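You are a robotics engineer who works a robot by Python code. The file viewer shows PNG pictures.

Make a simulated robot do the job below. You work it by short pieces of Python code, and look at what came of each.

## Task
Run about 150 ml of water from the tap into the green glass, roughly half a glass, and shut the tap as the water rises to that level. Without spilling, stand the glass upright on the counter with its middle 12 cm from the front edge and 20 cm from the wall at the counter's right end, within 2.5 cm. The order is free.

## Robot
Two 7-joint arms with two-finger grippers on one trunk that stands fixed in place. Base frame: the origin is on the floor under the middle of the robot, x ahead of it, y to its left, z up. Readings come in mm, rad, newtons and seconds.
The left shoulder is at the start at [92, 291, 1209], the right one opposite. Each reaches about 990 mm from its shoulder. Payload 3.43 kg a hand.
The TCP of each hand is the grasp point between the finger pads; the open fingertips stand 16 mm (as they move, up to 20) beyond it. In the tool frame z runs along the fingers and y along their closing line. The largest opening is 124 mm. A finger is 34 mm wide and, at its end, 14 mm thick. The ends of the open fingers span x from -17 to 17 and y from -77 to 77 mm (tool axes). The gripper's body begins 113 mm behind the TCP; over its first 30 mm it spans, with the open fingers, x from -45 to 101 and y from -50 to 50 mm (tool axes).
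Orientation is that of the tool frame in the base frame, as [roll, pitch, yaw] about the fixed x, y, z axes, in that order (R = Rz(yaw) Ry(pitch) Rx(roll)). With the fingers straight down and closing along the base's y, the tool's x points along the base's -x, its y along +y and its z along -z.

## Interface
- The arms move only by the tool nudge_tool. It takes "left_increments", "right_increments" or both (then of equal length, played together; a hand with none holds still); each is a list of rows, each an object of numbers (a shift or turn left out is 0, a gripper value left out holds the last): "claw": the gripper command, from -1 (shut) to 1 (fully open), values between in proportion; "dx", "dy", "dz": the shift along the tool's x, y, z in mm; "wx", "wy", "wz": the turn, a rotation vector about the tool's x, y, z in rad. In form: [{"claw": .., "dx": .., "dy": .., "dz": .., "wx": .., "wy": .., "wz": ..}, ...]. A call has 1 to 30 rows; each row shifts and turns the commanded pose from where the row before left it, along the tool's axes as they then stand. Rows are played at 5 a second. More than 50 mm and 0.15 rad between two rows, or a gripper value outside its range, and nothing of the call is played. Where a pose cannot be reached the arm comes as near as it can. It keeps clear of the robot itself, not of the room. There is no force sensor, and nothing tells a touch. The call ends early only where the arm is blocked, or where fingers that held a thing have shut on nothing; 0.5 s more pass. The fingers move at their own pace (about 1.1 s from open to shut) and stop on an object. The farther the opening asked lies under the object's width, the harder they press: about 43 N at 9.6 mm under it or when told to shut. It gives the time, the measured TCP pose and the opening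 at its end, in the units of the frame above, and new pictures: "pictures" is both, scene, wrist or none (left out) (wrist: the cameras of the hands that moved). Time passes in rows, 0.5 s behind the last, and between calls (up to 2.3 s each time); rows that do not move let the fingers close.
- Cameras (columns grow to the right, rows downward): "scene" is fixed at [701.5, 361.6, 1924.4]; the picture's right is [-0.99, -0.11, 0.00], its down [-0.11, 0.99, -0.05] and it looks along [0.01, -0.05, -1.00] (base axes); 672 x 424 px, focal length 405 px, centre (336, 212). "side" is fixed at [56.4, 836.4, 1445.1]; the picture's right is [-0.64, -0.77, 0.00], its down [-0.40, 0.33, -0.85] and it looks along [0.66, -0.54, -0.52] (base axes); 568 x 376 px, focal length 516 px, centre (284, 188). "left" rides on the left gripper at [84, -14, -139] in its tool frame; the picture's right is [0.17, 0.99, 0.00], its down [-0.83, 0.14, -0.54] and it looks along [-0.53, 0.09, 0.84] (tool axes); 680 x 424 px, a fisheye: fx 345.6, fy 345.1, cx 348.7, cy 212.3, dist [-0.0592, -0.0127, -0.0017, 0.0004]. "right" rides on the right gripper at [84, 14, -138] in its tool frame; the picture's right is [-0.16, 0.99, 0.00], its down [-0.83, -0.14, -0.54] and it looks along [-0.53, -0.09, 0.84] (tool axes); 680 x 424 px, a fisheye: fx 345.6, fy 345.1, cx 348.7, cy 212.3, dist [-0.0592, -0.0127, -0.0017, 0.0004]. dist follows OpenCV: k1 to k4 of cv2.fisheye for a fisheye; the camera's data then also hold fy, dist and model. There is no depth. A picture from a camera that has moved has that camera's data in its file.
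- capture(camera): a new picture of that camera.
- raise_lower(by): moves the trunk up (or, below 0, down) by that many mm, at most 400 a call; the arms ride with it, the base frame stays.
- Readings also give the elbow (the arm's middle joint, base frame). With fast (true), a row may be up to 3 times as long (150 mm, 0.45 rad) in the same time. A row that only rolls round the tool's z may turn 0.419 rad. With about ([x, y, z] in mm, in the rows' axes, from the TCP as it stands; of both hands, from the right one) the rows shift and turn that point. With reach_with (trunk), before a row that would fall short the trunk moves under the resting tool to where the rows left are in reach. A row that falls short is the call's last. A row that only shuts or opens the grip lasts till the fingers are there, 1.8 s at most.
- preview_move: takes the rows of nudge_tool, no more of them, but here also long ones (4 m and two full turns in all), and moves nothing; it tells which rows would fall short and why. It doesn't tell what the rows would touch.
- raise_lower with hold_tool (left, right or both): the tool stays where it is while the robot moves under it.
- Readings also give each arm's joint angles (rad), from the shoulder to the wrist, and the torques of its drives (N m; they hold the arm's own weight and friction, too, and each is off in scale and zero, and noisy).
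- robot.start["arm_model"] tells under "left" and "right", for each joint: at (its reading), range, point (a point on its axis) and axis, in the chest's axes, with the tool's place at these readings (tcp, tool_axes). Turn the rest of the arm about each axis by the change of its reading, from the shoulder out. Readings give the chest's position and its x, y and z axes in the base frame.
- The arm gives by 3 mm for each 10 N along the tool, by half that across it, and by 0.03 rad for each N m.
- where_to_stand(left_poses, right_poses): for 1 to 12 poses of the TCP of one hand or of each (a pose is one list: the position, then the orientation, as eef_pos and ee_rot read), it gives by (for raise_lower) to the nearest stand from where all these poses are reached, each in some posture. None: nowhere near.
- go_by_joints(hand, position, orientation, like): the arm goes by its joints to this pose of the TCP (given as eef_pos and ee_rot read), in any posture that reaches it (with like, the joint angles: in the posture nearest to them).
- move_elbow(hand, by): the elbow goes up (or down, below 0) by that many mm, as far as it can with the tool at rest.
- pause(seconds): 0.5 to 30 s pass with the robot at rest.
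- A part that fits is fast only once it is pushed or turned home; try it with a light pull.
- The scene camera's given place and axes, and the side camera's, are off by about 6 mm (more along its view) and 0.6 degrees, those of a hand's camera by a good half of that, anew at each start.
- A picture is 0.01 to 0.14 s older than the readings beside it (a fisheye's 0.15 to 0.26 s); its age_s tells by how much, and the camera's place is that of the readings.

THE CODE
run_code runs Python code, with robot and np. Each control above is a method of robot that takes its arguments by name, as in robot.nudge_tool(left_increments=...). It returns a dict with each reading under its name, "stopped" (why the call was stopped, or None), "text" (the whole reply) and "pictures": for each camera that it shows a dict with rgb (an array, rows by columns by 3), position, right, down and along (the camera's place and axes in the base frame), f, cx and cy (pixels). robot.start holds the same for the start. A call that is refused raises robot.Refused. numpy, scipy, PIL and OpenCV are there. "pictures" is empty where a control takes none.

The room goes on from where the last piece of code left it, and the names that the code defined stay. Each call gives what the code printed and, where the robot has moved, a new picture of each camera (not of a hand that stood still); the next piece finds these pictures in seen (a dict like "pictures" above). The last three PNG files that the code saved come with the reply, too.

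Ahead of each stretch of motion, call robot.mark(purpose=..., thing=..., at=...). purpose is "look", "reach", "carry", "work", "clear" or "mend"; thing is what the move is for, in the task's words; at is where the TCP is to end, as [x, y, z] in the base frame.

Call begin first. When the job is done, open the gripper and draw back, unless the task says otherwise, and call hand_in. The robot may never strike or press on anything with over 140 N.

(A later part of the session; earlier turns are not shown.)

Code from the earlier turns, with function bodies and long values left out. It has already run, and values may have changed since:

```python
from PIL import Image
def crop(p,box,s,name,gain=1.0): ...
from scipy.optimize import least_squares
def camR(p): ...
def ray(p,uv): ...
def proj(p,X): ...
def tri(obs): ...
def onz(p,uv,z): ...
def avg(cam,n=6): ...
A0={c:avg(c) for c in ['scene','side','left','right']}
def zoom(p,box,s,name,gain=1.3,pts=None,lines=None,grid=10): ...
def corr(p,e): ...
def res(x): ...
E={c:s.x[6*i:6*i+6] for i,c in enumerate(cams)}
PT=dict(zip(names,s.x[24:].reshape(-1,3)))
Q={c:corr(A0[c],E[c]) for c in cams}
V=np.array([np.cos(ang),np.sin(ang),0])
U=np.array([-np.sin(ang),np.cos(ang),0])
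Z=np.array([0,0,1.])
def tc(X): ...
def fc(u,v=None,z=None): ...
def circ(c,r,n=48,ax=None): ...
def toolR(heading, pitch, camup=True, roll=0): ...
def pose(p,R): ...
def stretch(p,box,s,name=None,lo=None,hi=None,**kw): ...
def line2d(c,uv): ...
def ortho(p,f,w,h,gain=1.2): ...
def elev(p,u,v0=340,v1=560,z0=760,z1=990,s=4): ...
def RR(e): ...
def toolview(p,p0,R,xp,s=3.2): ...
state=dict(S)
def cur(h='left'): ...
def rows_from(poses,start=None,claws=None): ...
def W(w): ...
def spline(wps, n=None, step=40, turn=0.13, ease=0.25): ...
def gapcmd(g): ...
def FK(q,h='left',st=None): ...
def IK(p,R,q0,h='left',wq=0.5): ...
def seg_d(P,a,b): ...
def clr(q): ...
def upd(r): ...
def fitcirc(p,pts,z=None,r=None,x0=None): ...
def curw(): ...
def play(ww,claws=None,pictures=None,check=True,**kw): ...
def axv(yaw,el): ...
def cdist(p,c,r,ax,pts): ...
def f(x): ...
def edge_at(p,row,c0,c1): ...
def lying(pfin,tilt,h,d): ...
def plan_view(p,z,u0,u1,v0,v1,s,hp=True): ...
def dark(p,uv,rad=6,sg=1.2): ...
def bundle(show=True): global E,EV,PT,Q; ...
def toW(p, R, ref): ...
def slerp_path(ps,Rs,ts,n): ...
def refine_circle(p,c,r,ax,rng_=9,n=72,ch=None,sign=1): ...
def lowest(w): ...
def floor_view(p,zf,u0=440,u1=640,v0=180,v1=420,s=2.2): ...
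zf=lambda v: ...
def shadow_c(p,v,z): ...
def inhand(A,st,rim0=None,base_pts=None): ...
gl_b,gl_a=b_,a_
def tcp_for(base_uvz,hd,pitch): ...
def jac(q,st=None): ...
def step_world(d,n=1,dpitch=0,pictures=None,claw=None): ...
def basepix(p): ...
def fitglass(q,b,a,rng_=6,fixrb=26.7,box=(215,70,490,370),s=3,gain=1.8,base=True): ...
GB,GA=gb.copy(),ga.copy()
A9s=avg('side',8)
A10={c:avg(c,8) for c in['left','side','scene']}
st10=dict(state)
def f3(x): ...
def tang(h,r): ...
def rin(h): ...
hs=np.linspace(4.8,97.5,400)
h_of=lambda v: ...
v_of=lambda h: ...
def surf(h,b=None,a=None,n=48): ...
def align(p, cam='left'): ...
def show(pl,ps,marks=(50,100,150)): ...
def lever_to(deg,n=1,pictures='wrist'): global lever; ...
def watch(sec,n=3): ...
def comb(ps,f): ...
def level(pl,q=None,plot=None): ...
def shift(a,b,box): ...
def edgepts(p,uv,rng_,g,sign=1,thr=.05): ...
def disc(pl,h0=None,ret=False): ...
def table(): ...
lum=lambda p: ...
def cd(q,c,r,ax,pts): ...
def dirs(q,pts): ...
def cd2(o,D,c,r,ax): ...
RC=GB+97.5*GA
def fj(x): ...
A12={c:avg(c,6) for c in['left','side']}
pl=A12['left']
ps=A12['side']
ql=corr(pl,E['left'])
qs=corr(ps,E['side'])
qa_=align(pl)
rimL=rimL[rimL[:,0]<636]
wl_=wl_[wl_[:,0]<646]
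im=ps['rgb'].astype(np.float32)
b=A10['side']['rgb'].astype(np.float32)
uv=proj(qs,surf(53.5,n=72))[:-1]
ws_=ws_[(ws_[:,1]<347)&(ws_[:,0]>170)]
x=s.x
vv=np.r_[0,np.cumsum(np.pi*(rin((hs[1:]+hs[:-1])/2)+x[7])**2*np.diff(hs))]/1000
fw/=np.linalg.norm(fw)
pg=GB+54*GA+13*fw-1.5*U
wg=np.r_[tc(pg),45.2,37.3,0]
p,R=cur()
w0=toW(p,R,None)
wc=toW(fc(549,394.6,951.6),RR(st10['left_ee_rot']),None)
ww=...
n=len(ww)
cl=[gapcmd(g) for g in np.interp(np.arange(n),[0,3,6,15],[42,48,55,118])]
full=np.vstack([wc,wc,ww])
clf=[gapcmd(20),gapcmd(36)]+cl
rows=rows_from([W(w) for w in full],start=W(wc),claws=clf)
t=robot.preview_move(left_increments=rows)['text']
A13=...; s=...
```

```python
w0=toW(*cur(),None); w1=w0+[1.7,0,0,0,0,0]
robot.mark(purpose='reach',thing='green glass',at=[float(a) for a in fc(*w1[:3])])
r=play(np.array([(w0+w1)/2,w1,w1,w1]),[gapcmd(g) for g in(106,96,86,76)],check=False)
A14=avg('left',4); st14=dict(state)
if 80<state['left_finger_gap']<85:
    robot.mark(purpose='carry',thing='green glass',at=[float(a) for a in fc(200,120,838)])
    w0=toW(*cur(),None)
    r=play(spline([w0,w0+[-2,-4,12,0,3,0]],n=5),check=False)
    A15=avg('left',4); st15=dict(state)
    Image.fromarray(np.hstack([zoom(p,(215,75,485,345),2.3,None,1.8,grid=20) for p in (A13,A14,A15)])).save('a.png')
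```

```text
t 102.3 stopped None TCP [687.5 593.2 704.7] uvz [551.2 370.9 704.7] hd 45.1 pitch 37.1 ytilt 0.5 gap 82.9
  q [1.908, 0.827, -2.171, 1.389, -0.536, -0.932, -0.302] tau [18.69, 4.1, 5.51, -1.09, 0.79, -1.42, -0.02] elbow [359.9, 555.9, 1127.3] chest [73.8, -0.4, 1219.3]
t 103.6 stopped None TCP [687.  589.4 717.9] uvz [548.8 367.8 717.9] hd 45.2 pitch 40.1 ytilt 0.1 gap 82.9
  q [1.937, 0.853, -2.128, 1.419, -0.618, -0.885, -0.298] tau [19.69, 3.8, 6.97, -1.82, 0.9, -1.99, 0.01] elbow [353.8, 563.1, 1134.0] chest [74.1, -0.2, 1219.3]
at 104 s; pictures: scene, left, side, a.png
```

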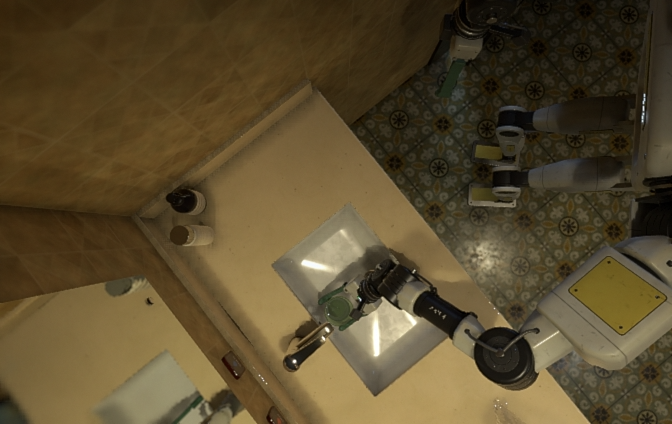

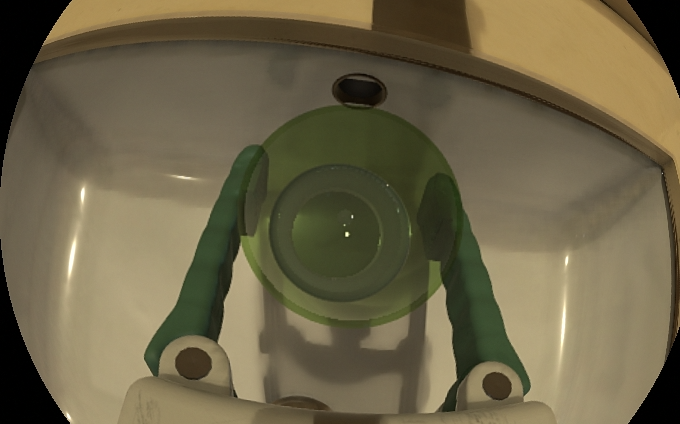

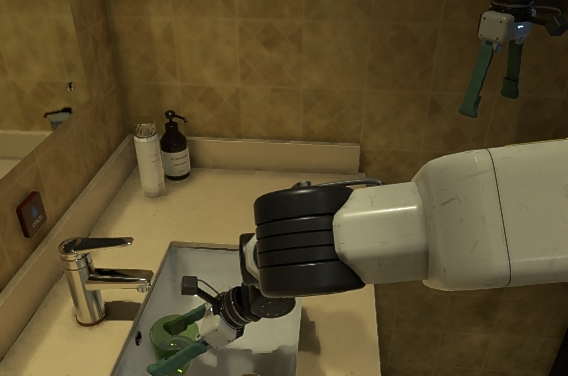

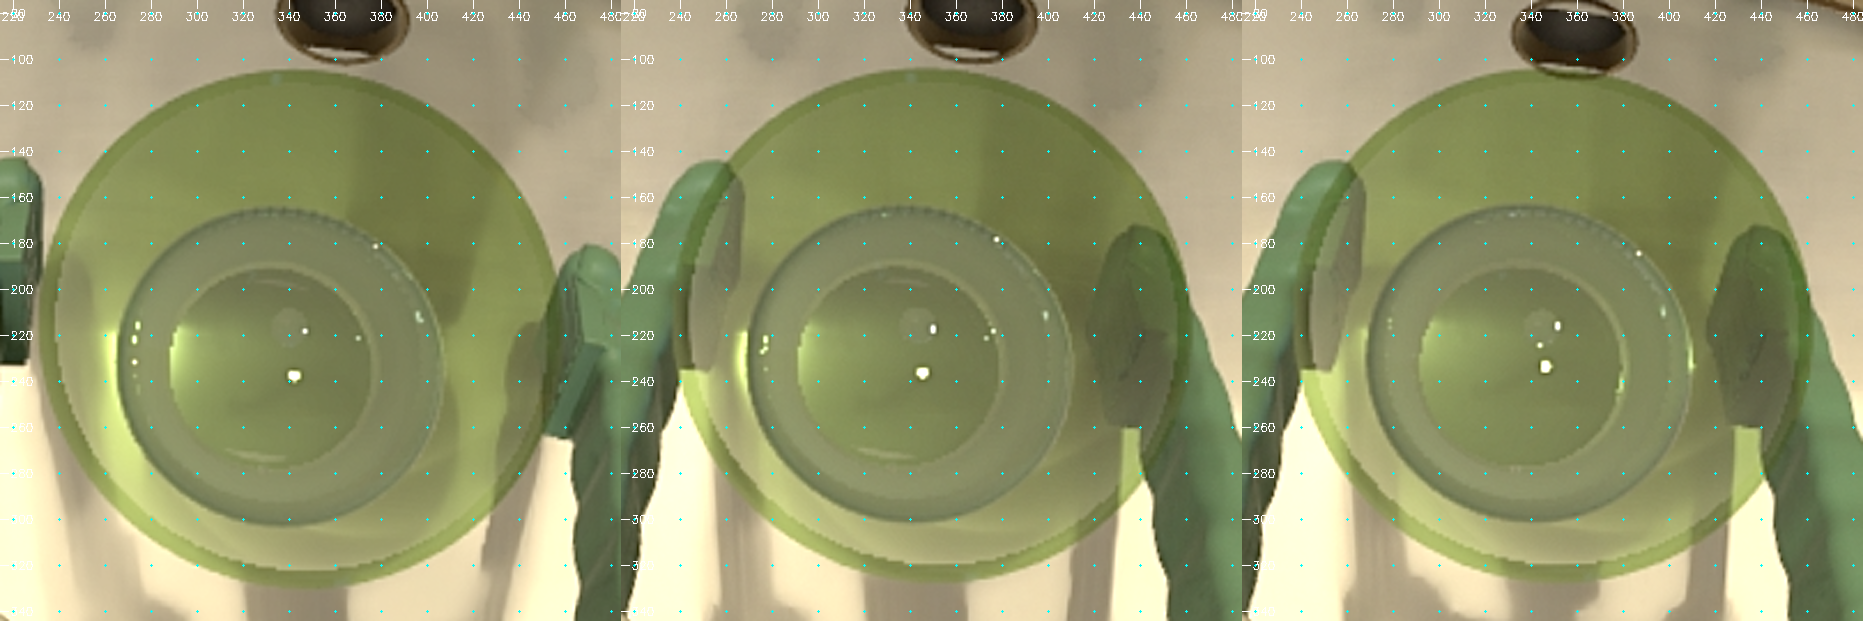

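```python
ZC=784.3
p14=np.array(st14['left_eef_pos']);R14=RR(st14['left_ee_rot'])
gl_b=R14.T@(GB-p14); gl_a=R14.T@GA; print(gl_b,gl_a)
pf=np.degrees(np.arctan2(-gl_a[2],gl_a[0])); print('upright pitch',pf)
print('edge',[tc(onz(Q[v],uv,ZC))[1].round(1) for v,uv in [('l3',(540,264)),('l3',(502,318)),('l1',(360,198)),('l1',(312,312)),('side',(368.2,214.5)),('scene',(362.3,144.5)),('right',(413,214.5))]])
print('wall',tc(PT['splash']),[tc(onz(Q[v],uv,PT['splash'][2]))[0].round(1) for v,uv in [('scene',(280,98.5)),('side',(320,141.3)),('right',(429,334.5))]])
HD=-12
wend=tcp_for((202,121,ZC+10),HD,pf); print(wend)
robot.mark(purpose='carry',thing='green glass',at=[float(a) for a in fc(*tcp_for((202,121,ZC),HD,pf)[:3])])
w0=toW(*cur(),None)
ww=spline([w0,(520,335,768,42,pf-1,0),(455,288,838,33,pf,0),(390,245,864,22,pf,0),(255,163,862,-2,pf,0),wend],step=19,turn=.08); print(len(ww),[round(lowest(w)) for w in ww],ww[:,0].round())
r=play(ww)
A16=avg('left',6); st16=dict(state); Q16=corr(A16,E['left'])
Image.fromarray(np.hstack([zoom(p,(215,75,485,345),2.6,None,1.8,grid=20) for p in (A15,A16)])).save('a.png')
Image.fromarray(plan_view(Q16,ZC,-20,360,-20,260,3.2,hp=False)).save('b.png')
```

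```text
[-46.003  -1.598  30.581] [ 0.695  0.005 -0.719]
upright pitch 45.98103914887144
edge [np.float64(7.0), np.float64(2.2), np.float64(0.9), np.float64(3.0), np.float64(1.3), np.float64(2.8), np.float64(0.2)]
wall [  1.304  19.352 865.771] [np.float64(1.0), np.float64(-0.5), np.float64(-2.4)]
[191.19  126.065 848.258 -12.     45.981   0.   ]
28 [-119, -108, -92, -78, -64, -50, -37, -24, -12, -2, 6, 14, 21, 25, 26, 26, 25, 25, 25, 25, 24, 24, 24, 22, 19, 15, 11, 10] [546. 541. 533. 525. 515. 505. 494. 483. 471. 458. 444. 430. 415. 400. 384. 368. 352. 336. 320. 304. 288. 272. 256. 240. 224. 208. 197. 191.]
preview: every row is in reach
t 109.6 stopped None TCP [771.9 166.8 848.2] uvz [190.8 127.8 848.2] hd -12.0 pitch 45.7 ytilt 0.4 gap 82.9
  q [2.154, 0.51, -1.97, 1.614, -0.623, -0.581, -0.843] tau [23.31, 0.23, 9.21, 0.51, 2.52, -1.37, 0.02] elbow [440.0, 451.4, 1197.8] chest [75.9, -1.4, 1217.7]
at 110 s; pictures: scene, left, side, a.png, b.png
```

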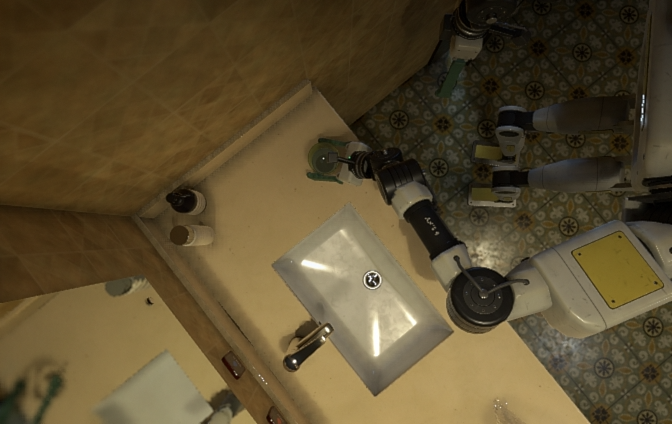

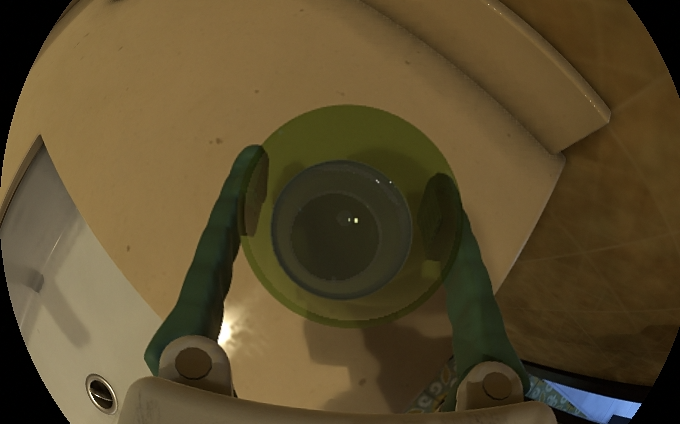

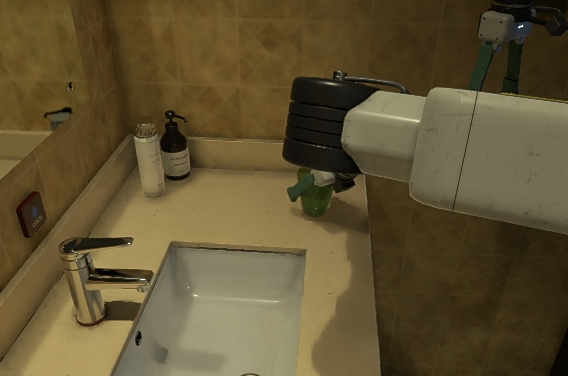

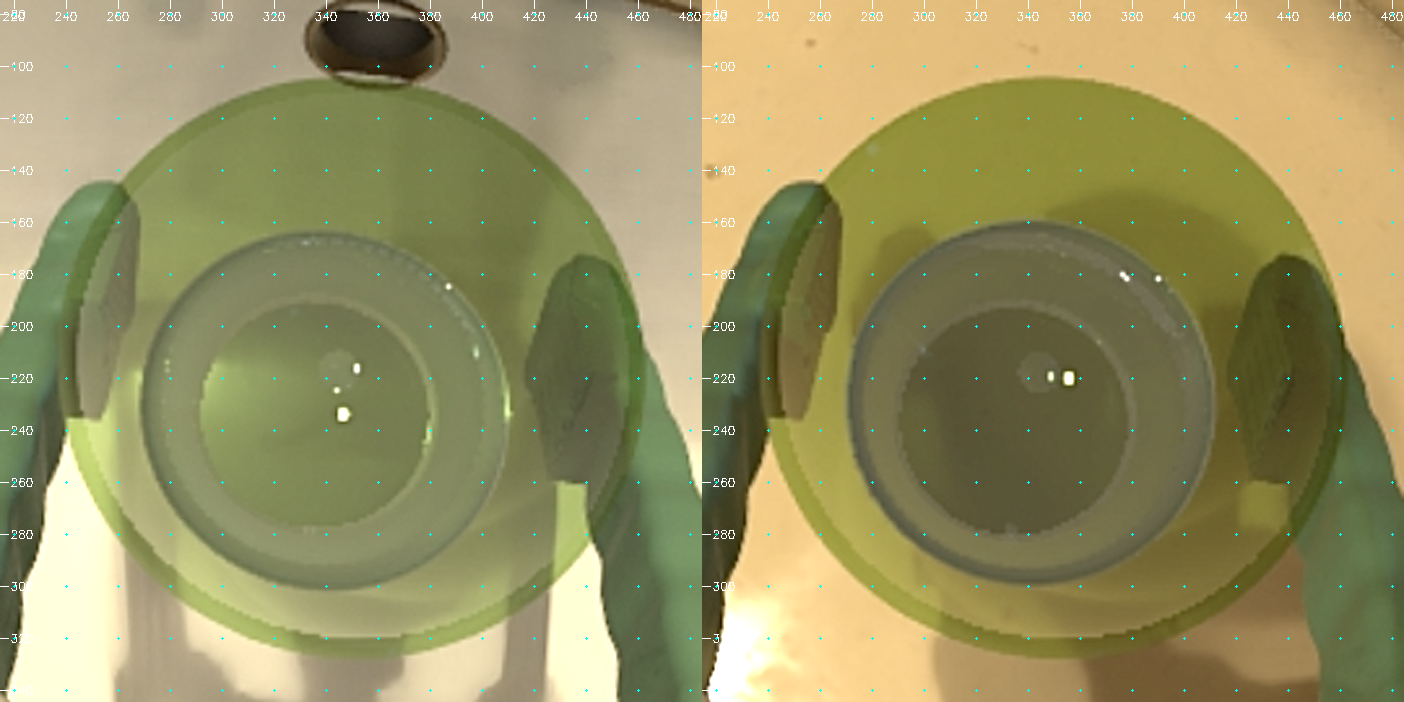

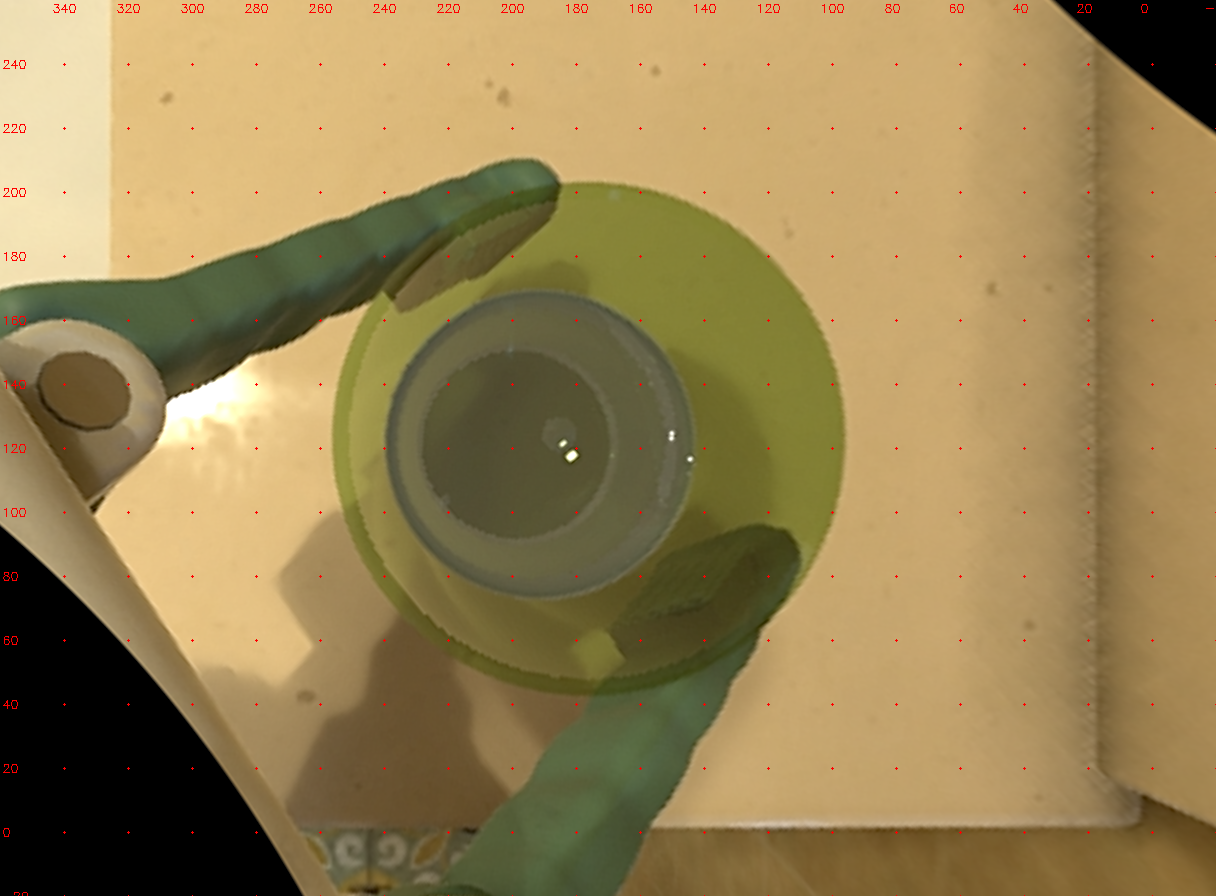

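```python
J=jac(state['left_joint angles']); tau0=np.array(state['left_joint torques']); z0=cur()[0][2]
w0=toW(*cur(),None); wset=w0+[2,0,-11.5,0,0,0]
r=play(spline([w0,wset],n=5),check=False)
dt=np.array(state['left_joint torques'])-tau0; print('dz',cur()[0][2]-z0,'Fz',-(dt@J[:,2])/(J[:,2]@J[:,2]),dt,J[:,2])
A17=avg('left',5); st17=dict(state)
Image.fromarray(np.hstack([zoom(p,(215,75,485,345),2.6,None,1.8,grid=20) for p in (A16,A17)])).save('a.png')
zoom(avg('side',5),(275,160,365,235),9,'b.png',1.7)
```

```text
t 110.8 stopped None TCP [769.5 168.8 840.6] uvz [193.9 127.5 840.6] hd -12.1 pitch 45.7 ytilt 0.3 gap 82.9
  q [2.138, 0.51, -1.976, 1.606, -0.602, -0.588, -0.859] tau [19.24, -1.81, 7.57, 0.87, 1.13, 0.0, -0.07] elbow [441.1, 452.3, 1194.8] chest [76.3, 0.8, 1218.3]
dz -7.600000000000023 Fz 5.585187731317213 [-4.07 -2.04 -1.64  0.36 -1.39  1.37 -0.09] [ 0.679  0.001  0.439 -0.06   0.15  -0.113 -0.   ]
at 111 s; pictures: scene, left, side, a.png, b.png
```

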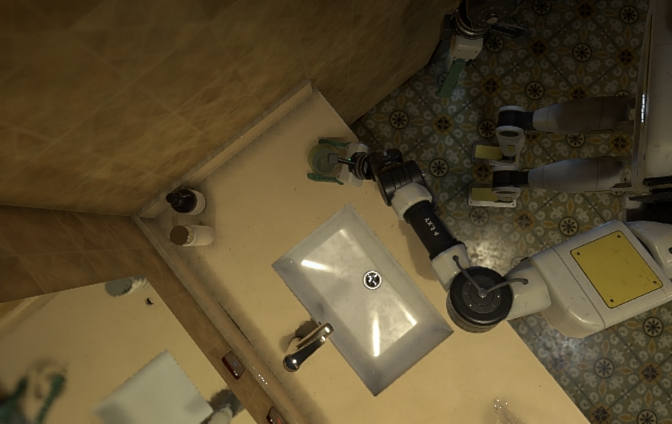

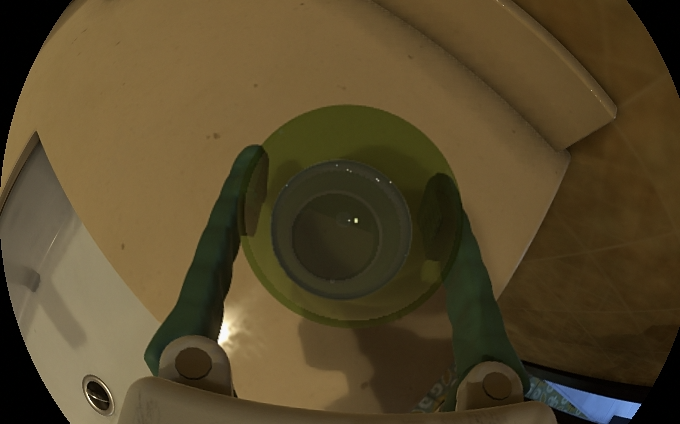

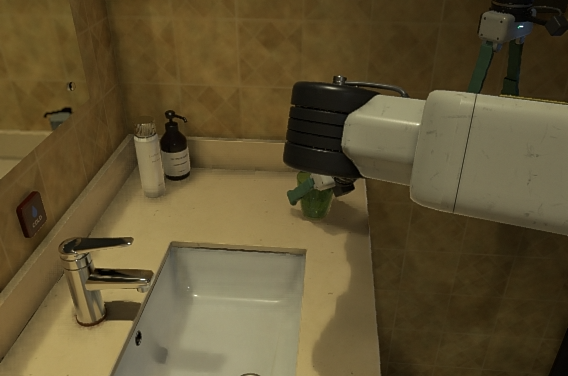

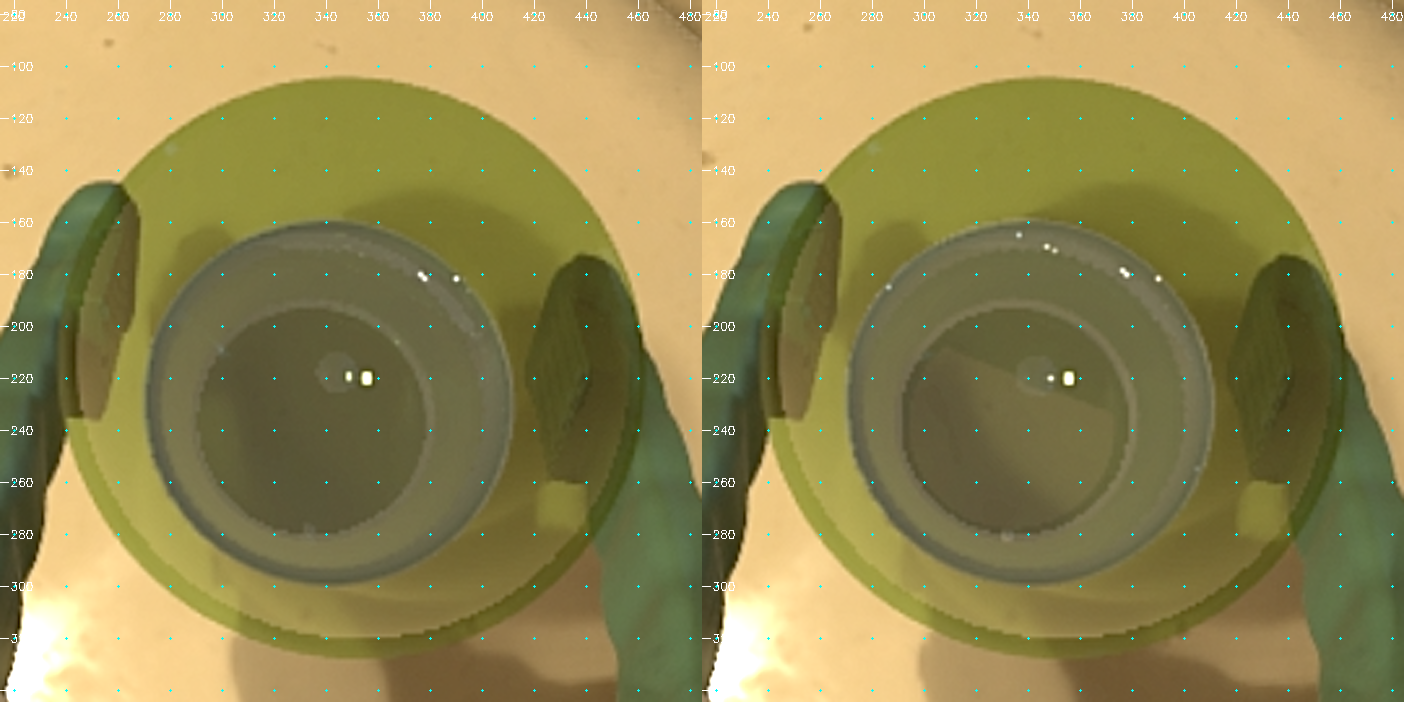

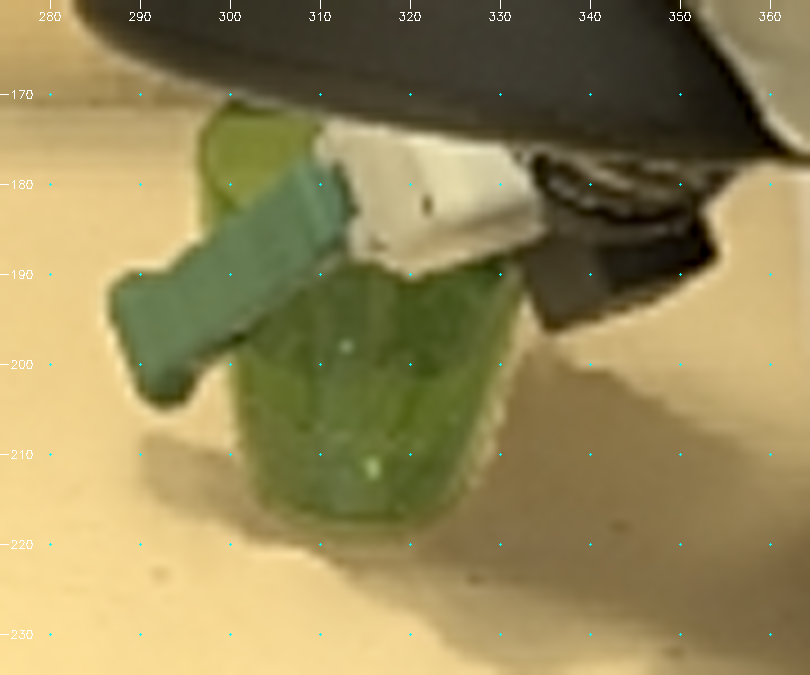

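```python
p,R=cur(); pe=p-150*R[:,2]
robot.mark(purpose='clear',thing='green glass',at=[float(a) for a in pe])
fr=[0,0,0,0,.04,.14,.3,.48,.66,.83,.95,1]
poses=[(p+(pe-p)*s,R) for s in fr]
rows=rows_from(poses,claws=[gapcmd(g) for g in (83,91,104,118,124)]+[None]*7)
t=robot.preview_move(left_increments=rows)['text']; print(t)
if t.startswith('every'):
    r=upd(robot.nudge_tool(left_increments=rows))
    AF={c:avg(c,6) for c in ['left','scene','side','right']}; QF={c:corr(AF[c],E[c]) for c in AF}
    c0=fc(203,122,ZC+97.5)
    for c in ['left','scene','side']:
        pts=refine_circle(QF[c],c0,42.4,Z,6 if c=='left' else 3)
        s=least_squares(lambda x:cdist(QF[c],np.r_[x,c0[2]],42.4,Z,pts),c0[:2],loss='cauchy',f_scale=.5); print(c,tc(np.r_[s.x,0]),len(pts))
    print('lever',shift(A0['side'],AF['side'],(56,232,100,256)),shift(A0['side'],AF['side'],(110,233,138,250)))
    zoom(QF['left'],(200,60,520,300),3.5,'a.png',1.8,grid=0,lines=[proj(QF['left'],circ(fc(202,121.5,ZC+97.5),42.4))])
    zoom(QF['side'],(0,90,420,376),3,'b.png',1.4,grid=0)
    zoom(QF['right'],(400,90,680,330),4,'c.png',1.3,grid=0)
```

```text
every row is in reach
t 114.3 stopped None TCP [665.9 189.2 945.7] uvz [281.8  69.  945.7] hd -12.1 pitch 45.7 ytilt 0.3 gap 123.7
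  q [2.342, 0.672, -1.892, 2.077, -0.979, -0.66, -0.501] tau [19.04, -2.5, 8.05, -0.88, 1.01, -0.97, -0.04] elbow [408.1, 505.5, 1260.1] chest [75.7, 0.1, 1219.0]
left [203.436 121.117   0.   ] 72
scene [203.082 122.026   0.   ] 72
side [205.602 121.341   0.   ] 63
lever [-0.05  0.02] [-0.02  0.03]
at 114 s; pictures: scene, left, side, a.png, b.png, c.png
```

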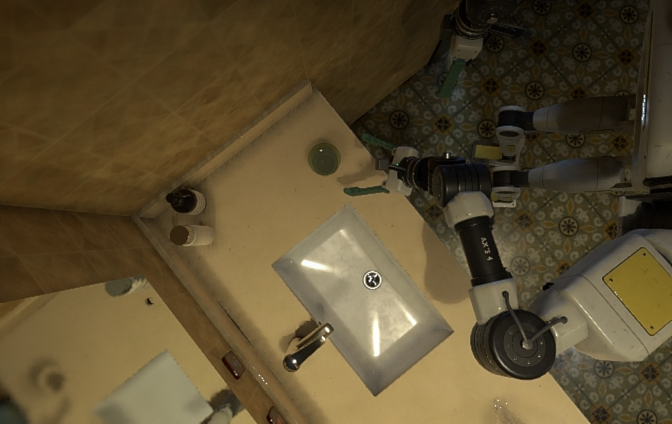

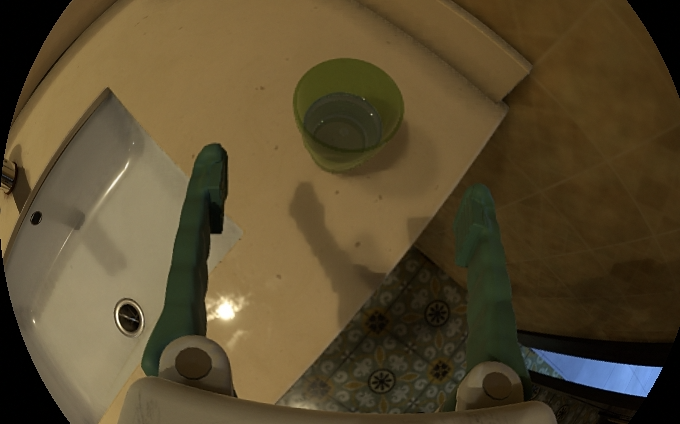

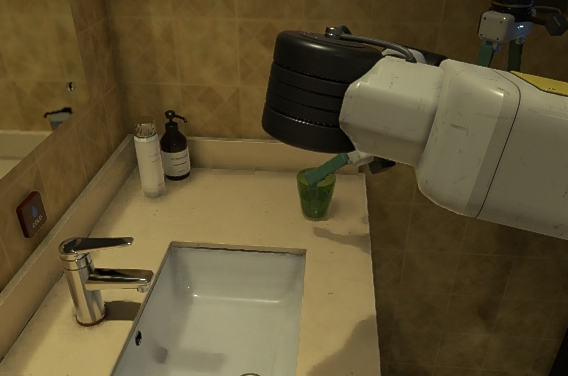

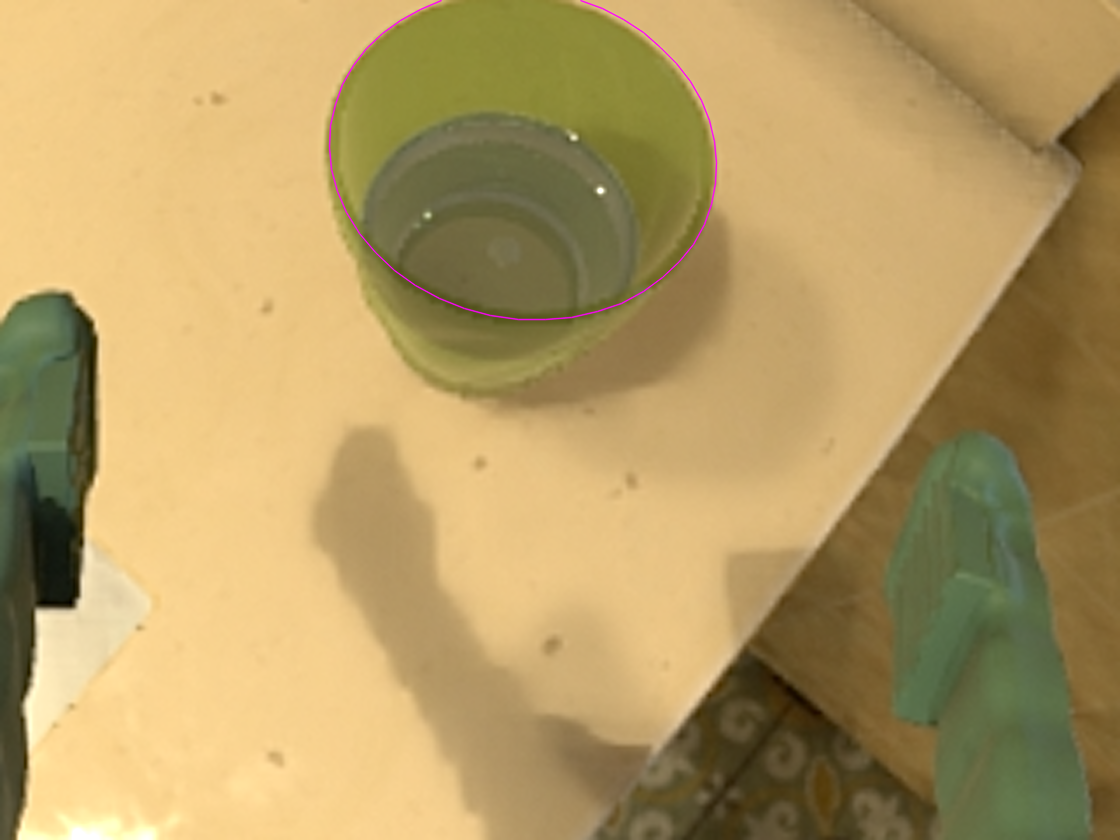

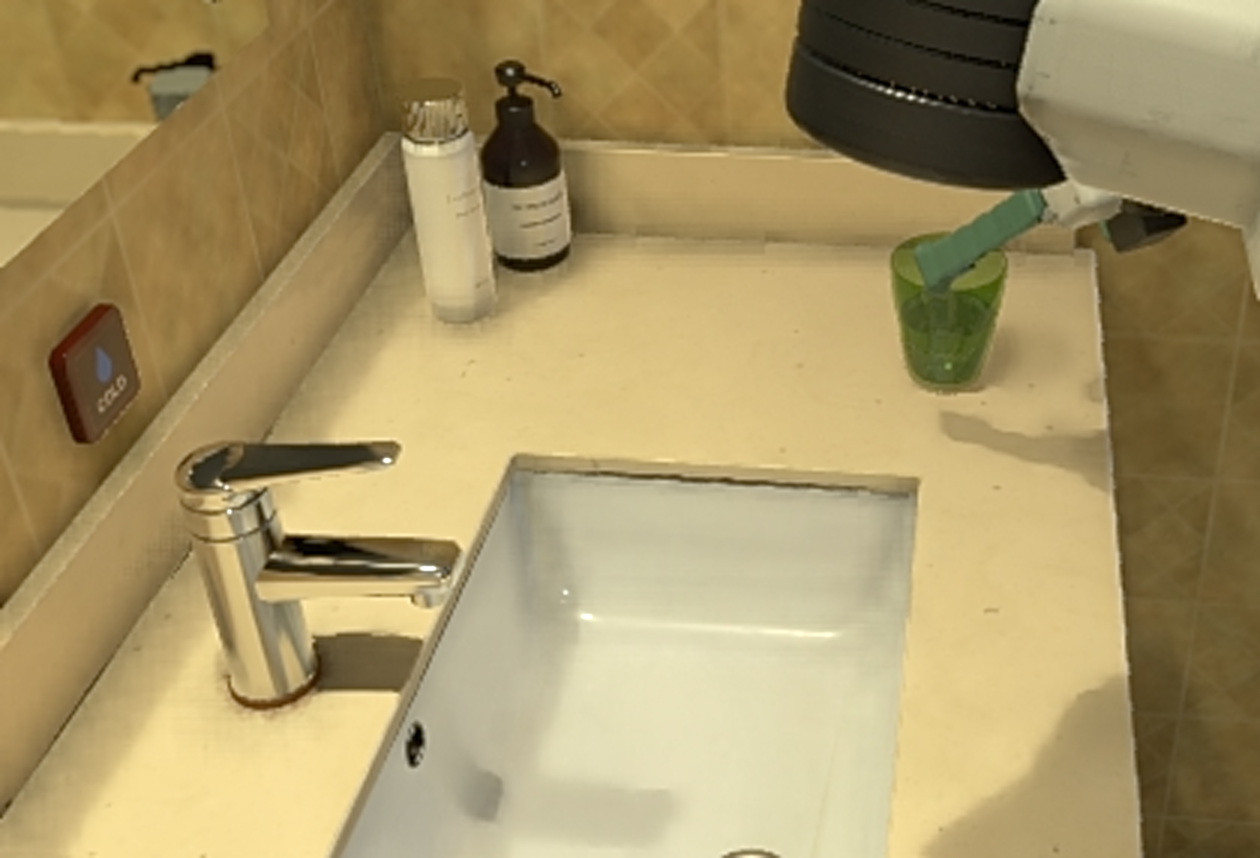

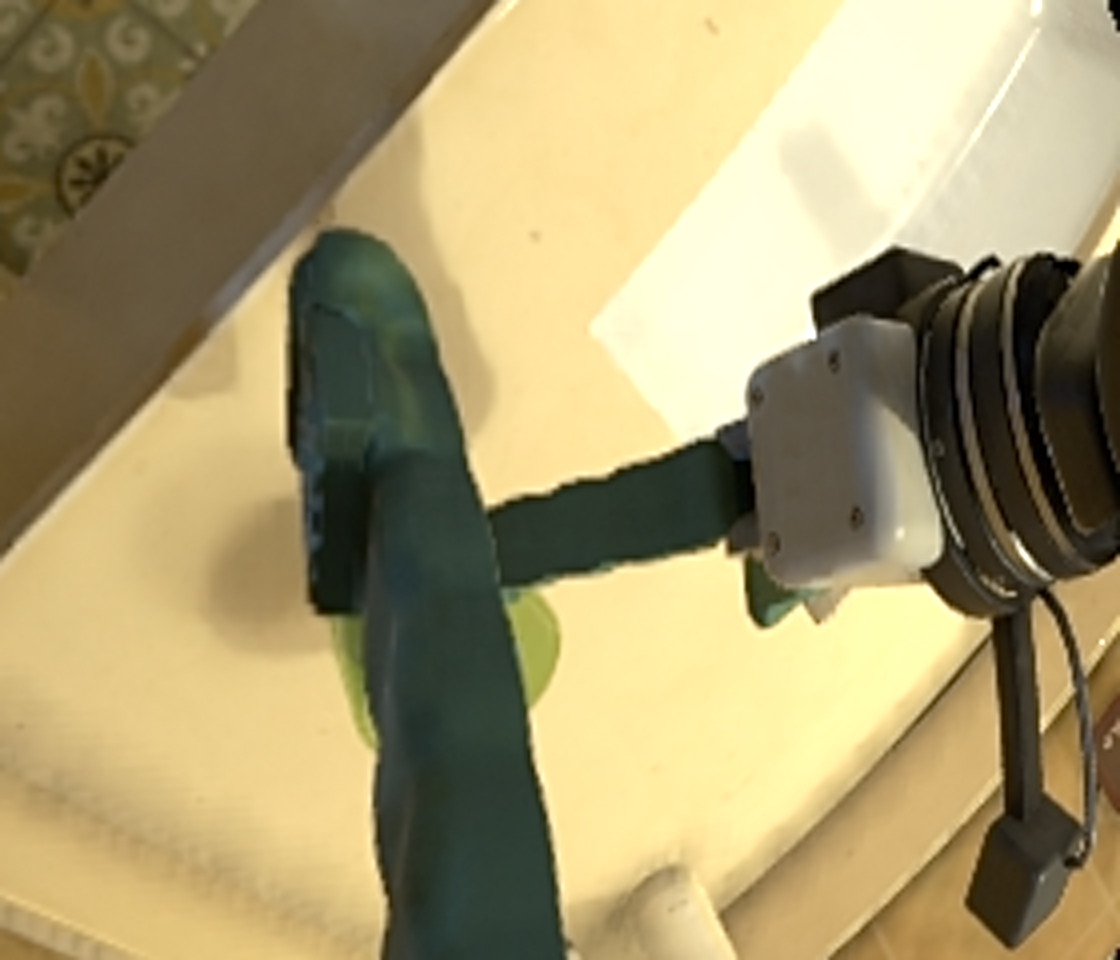

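Request:
hand_in()

```text
Handed in.
```

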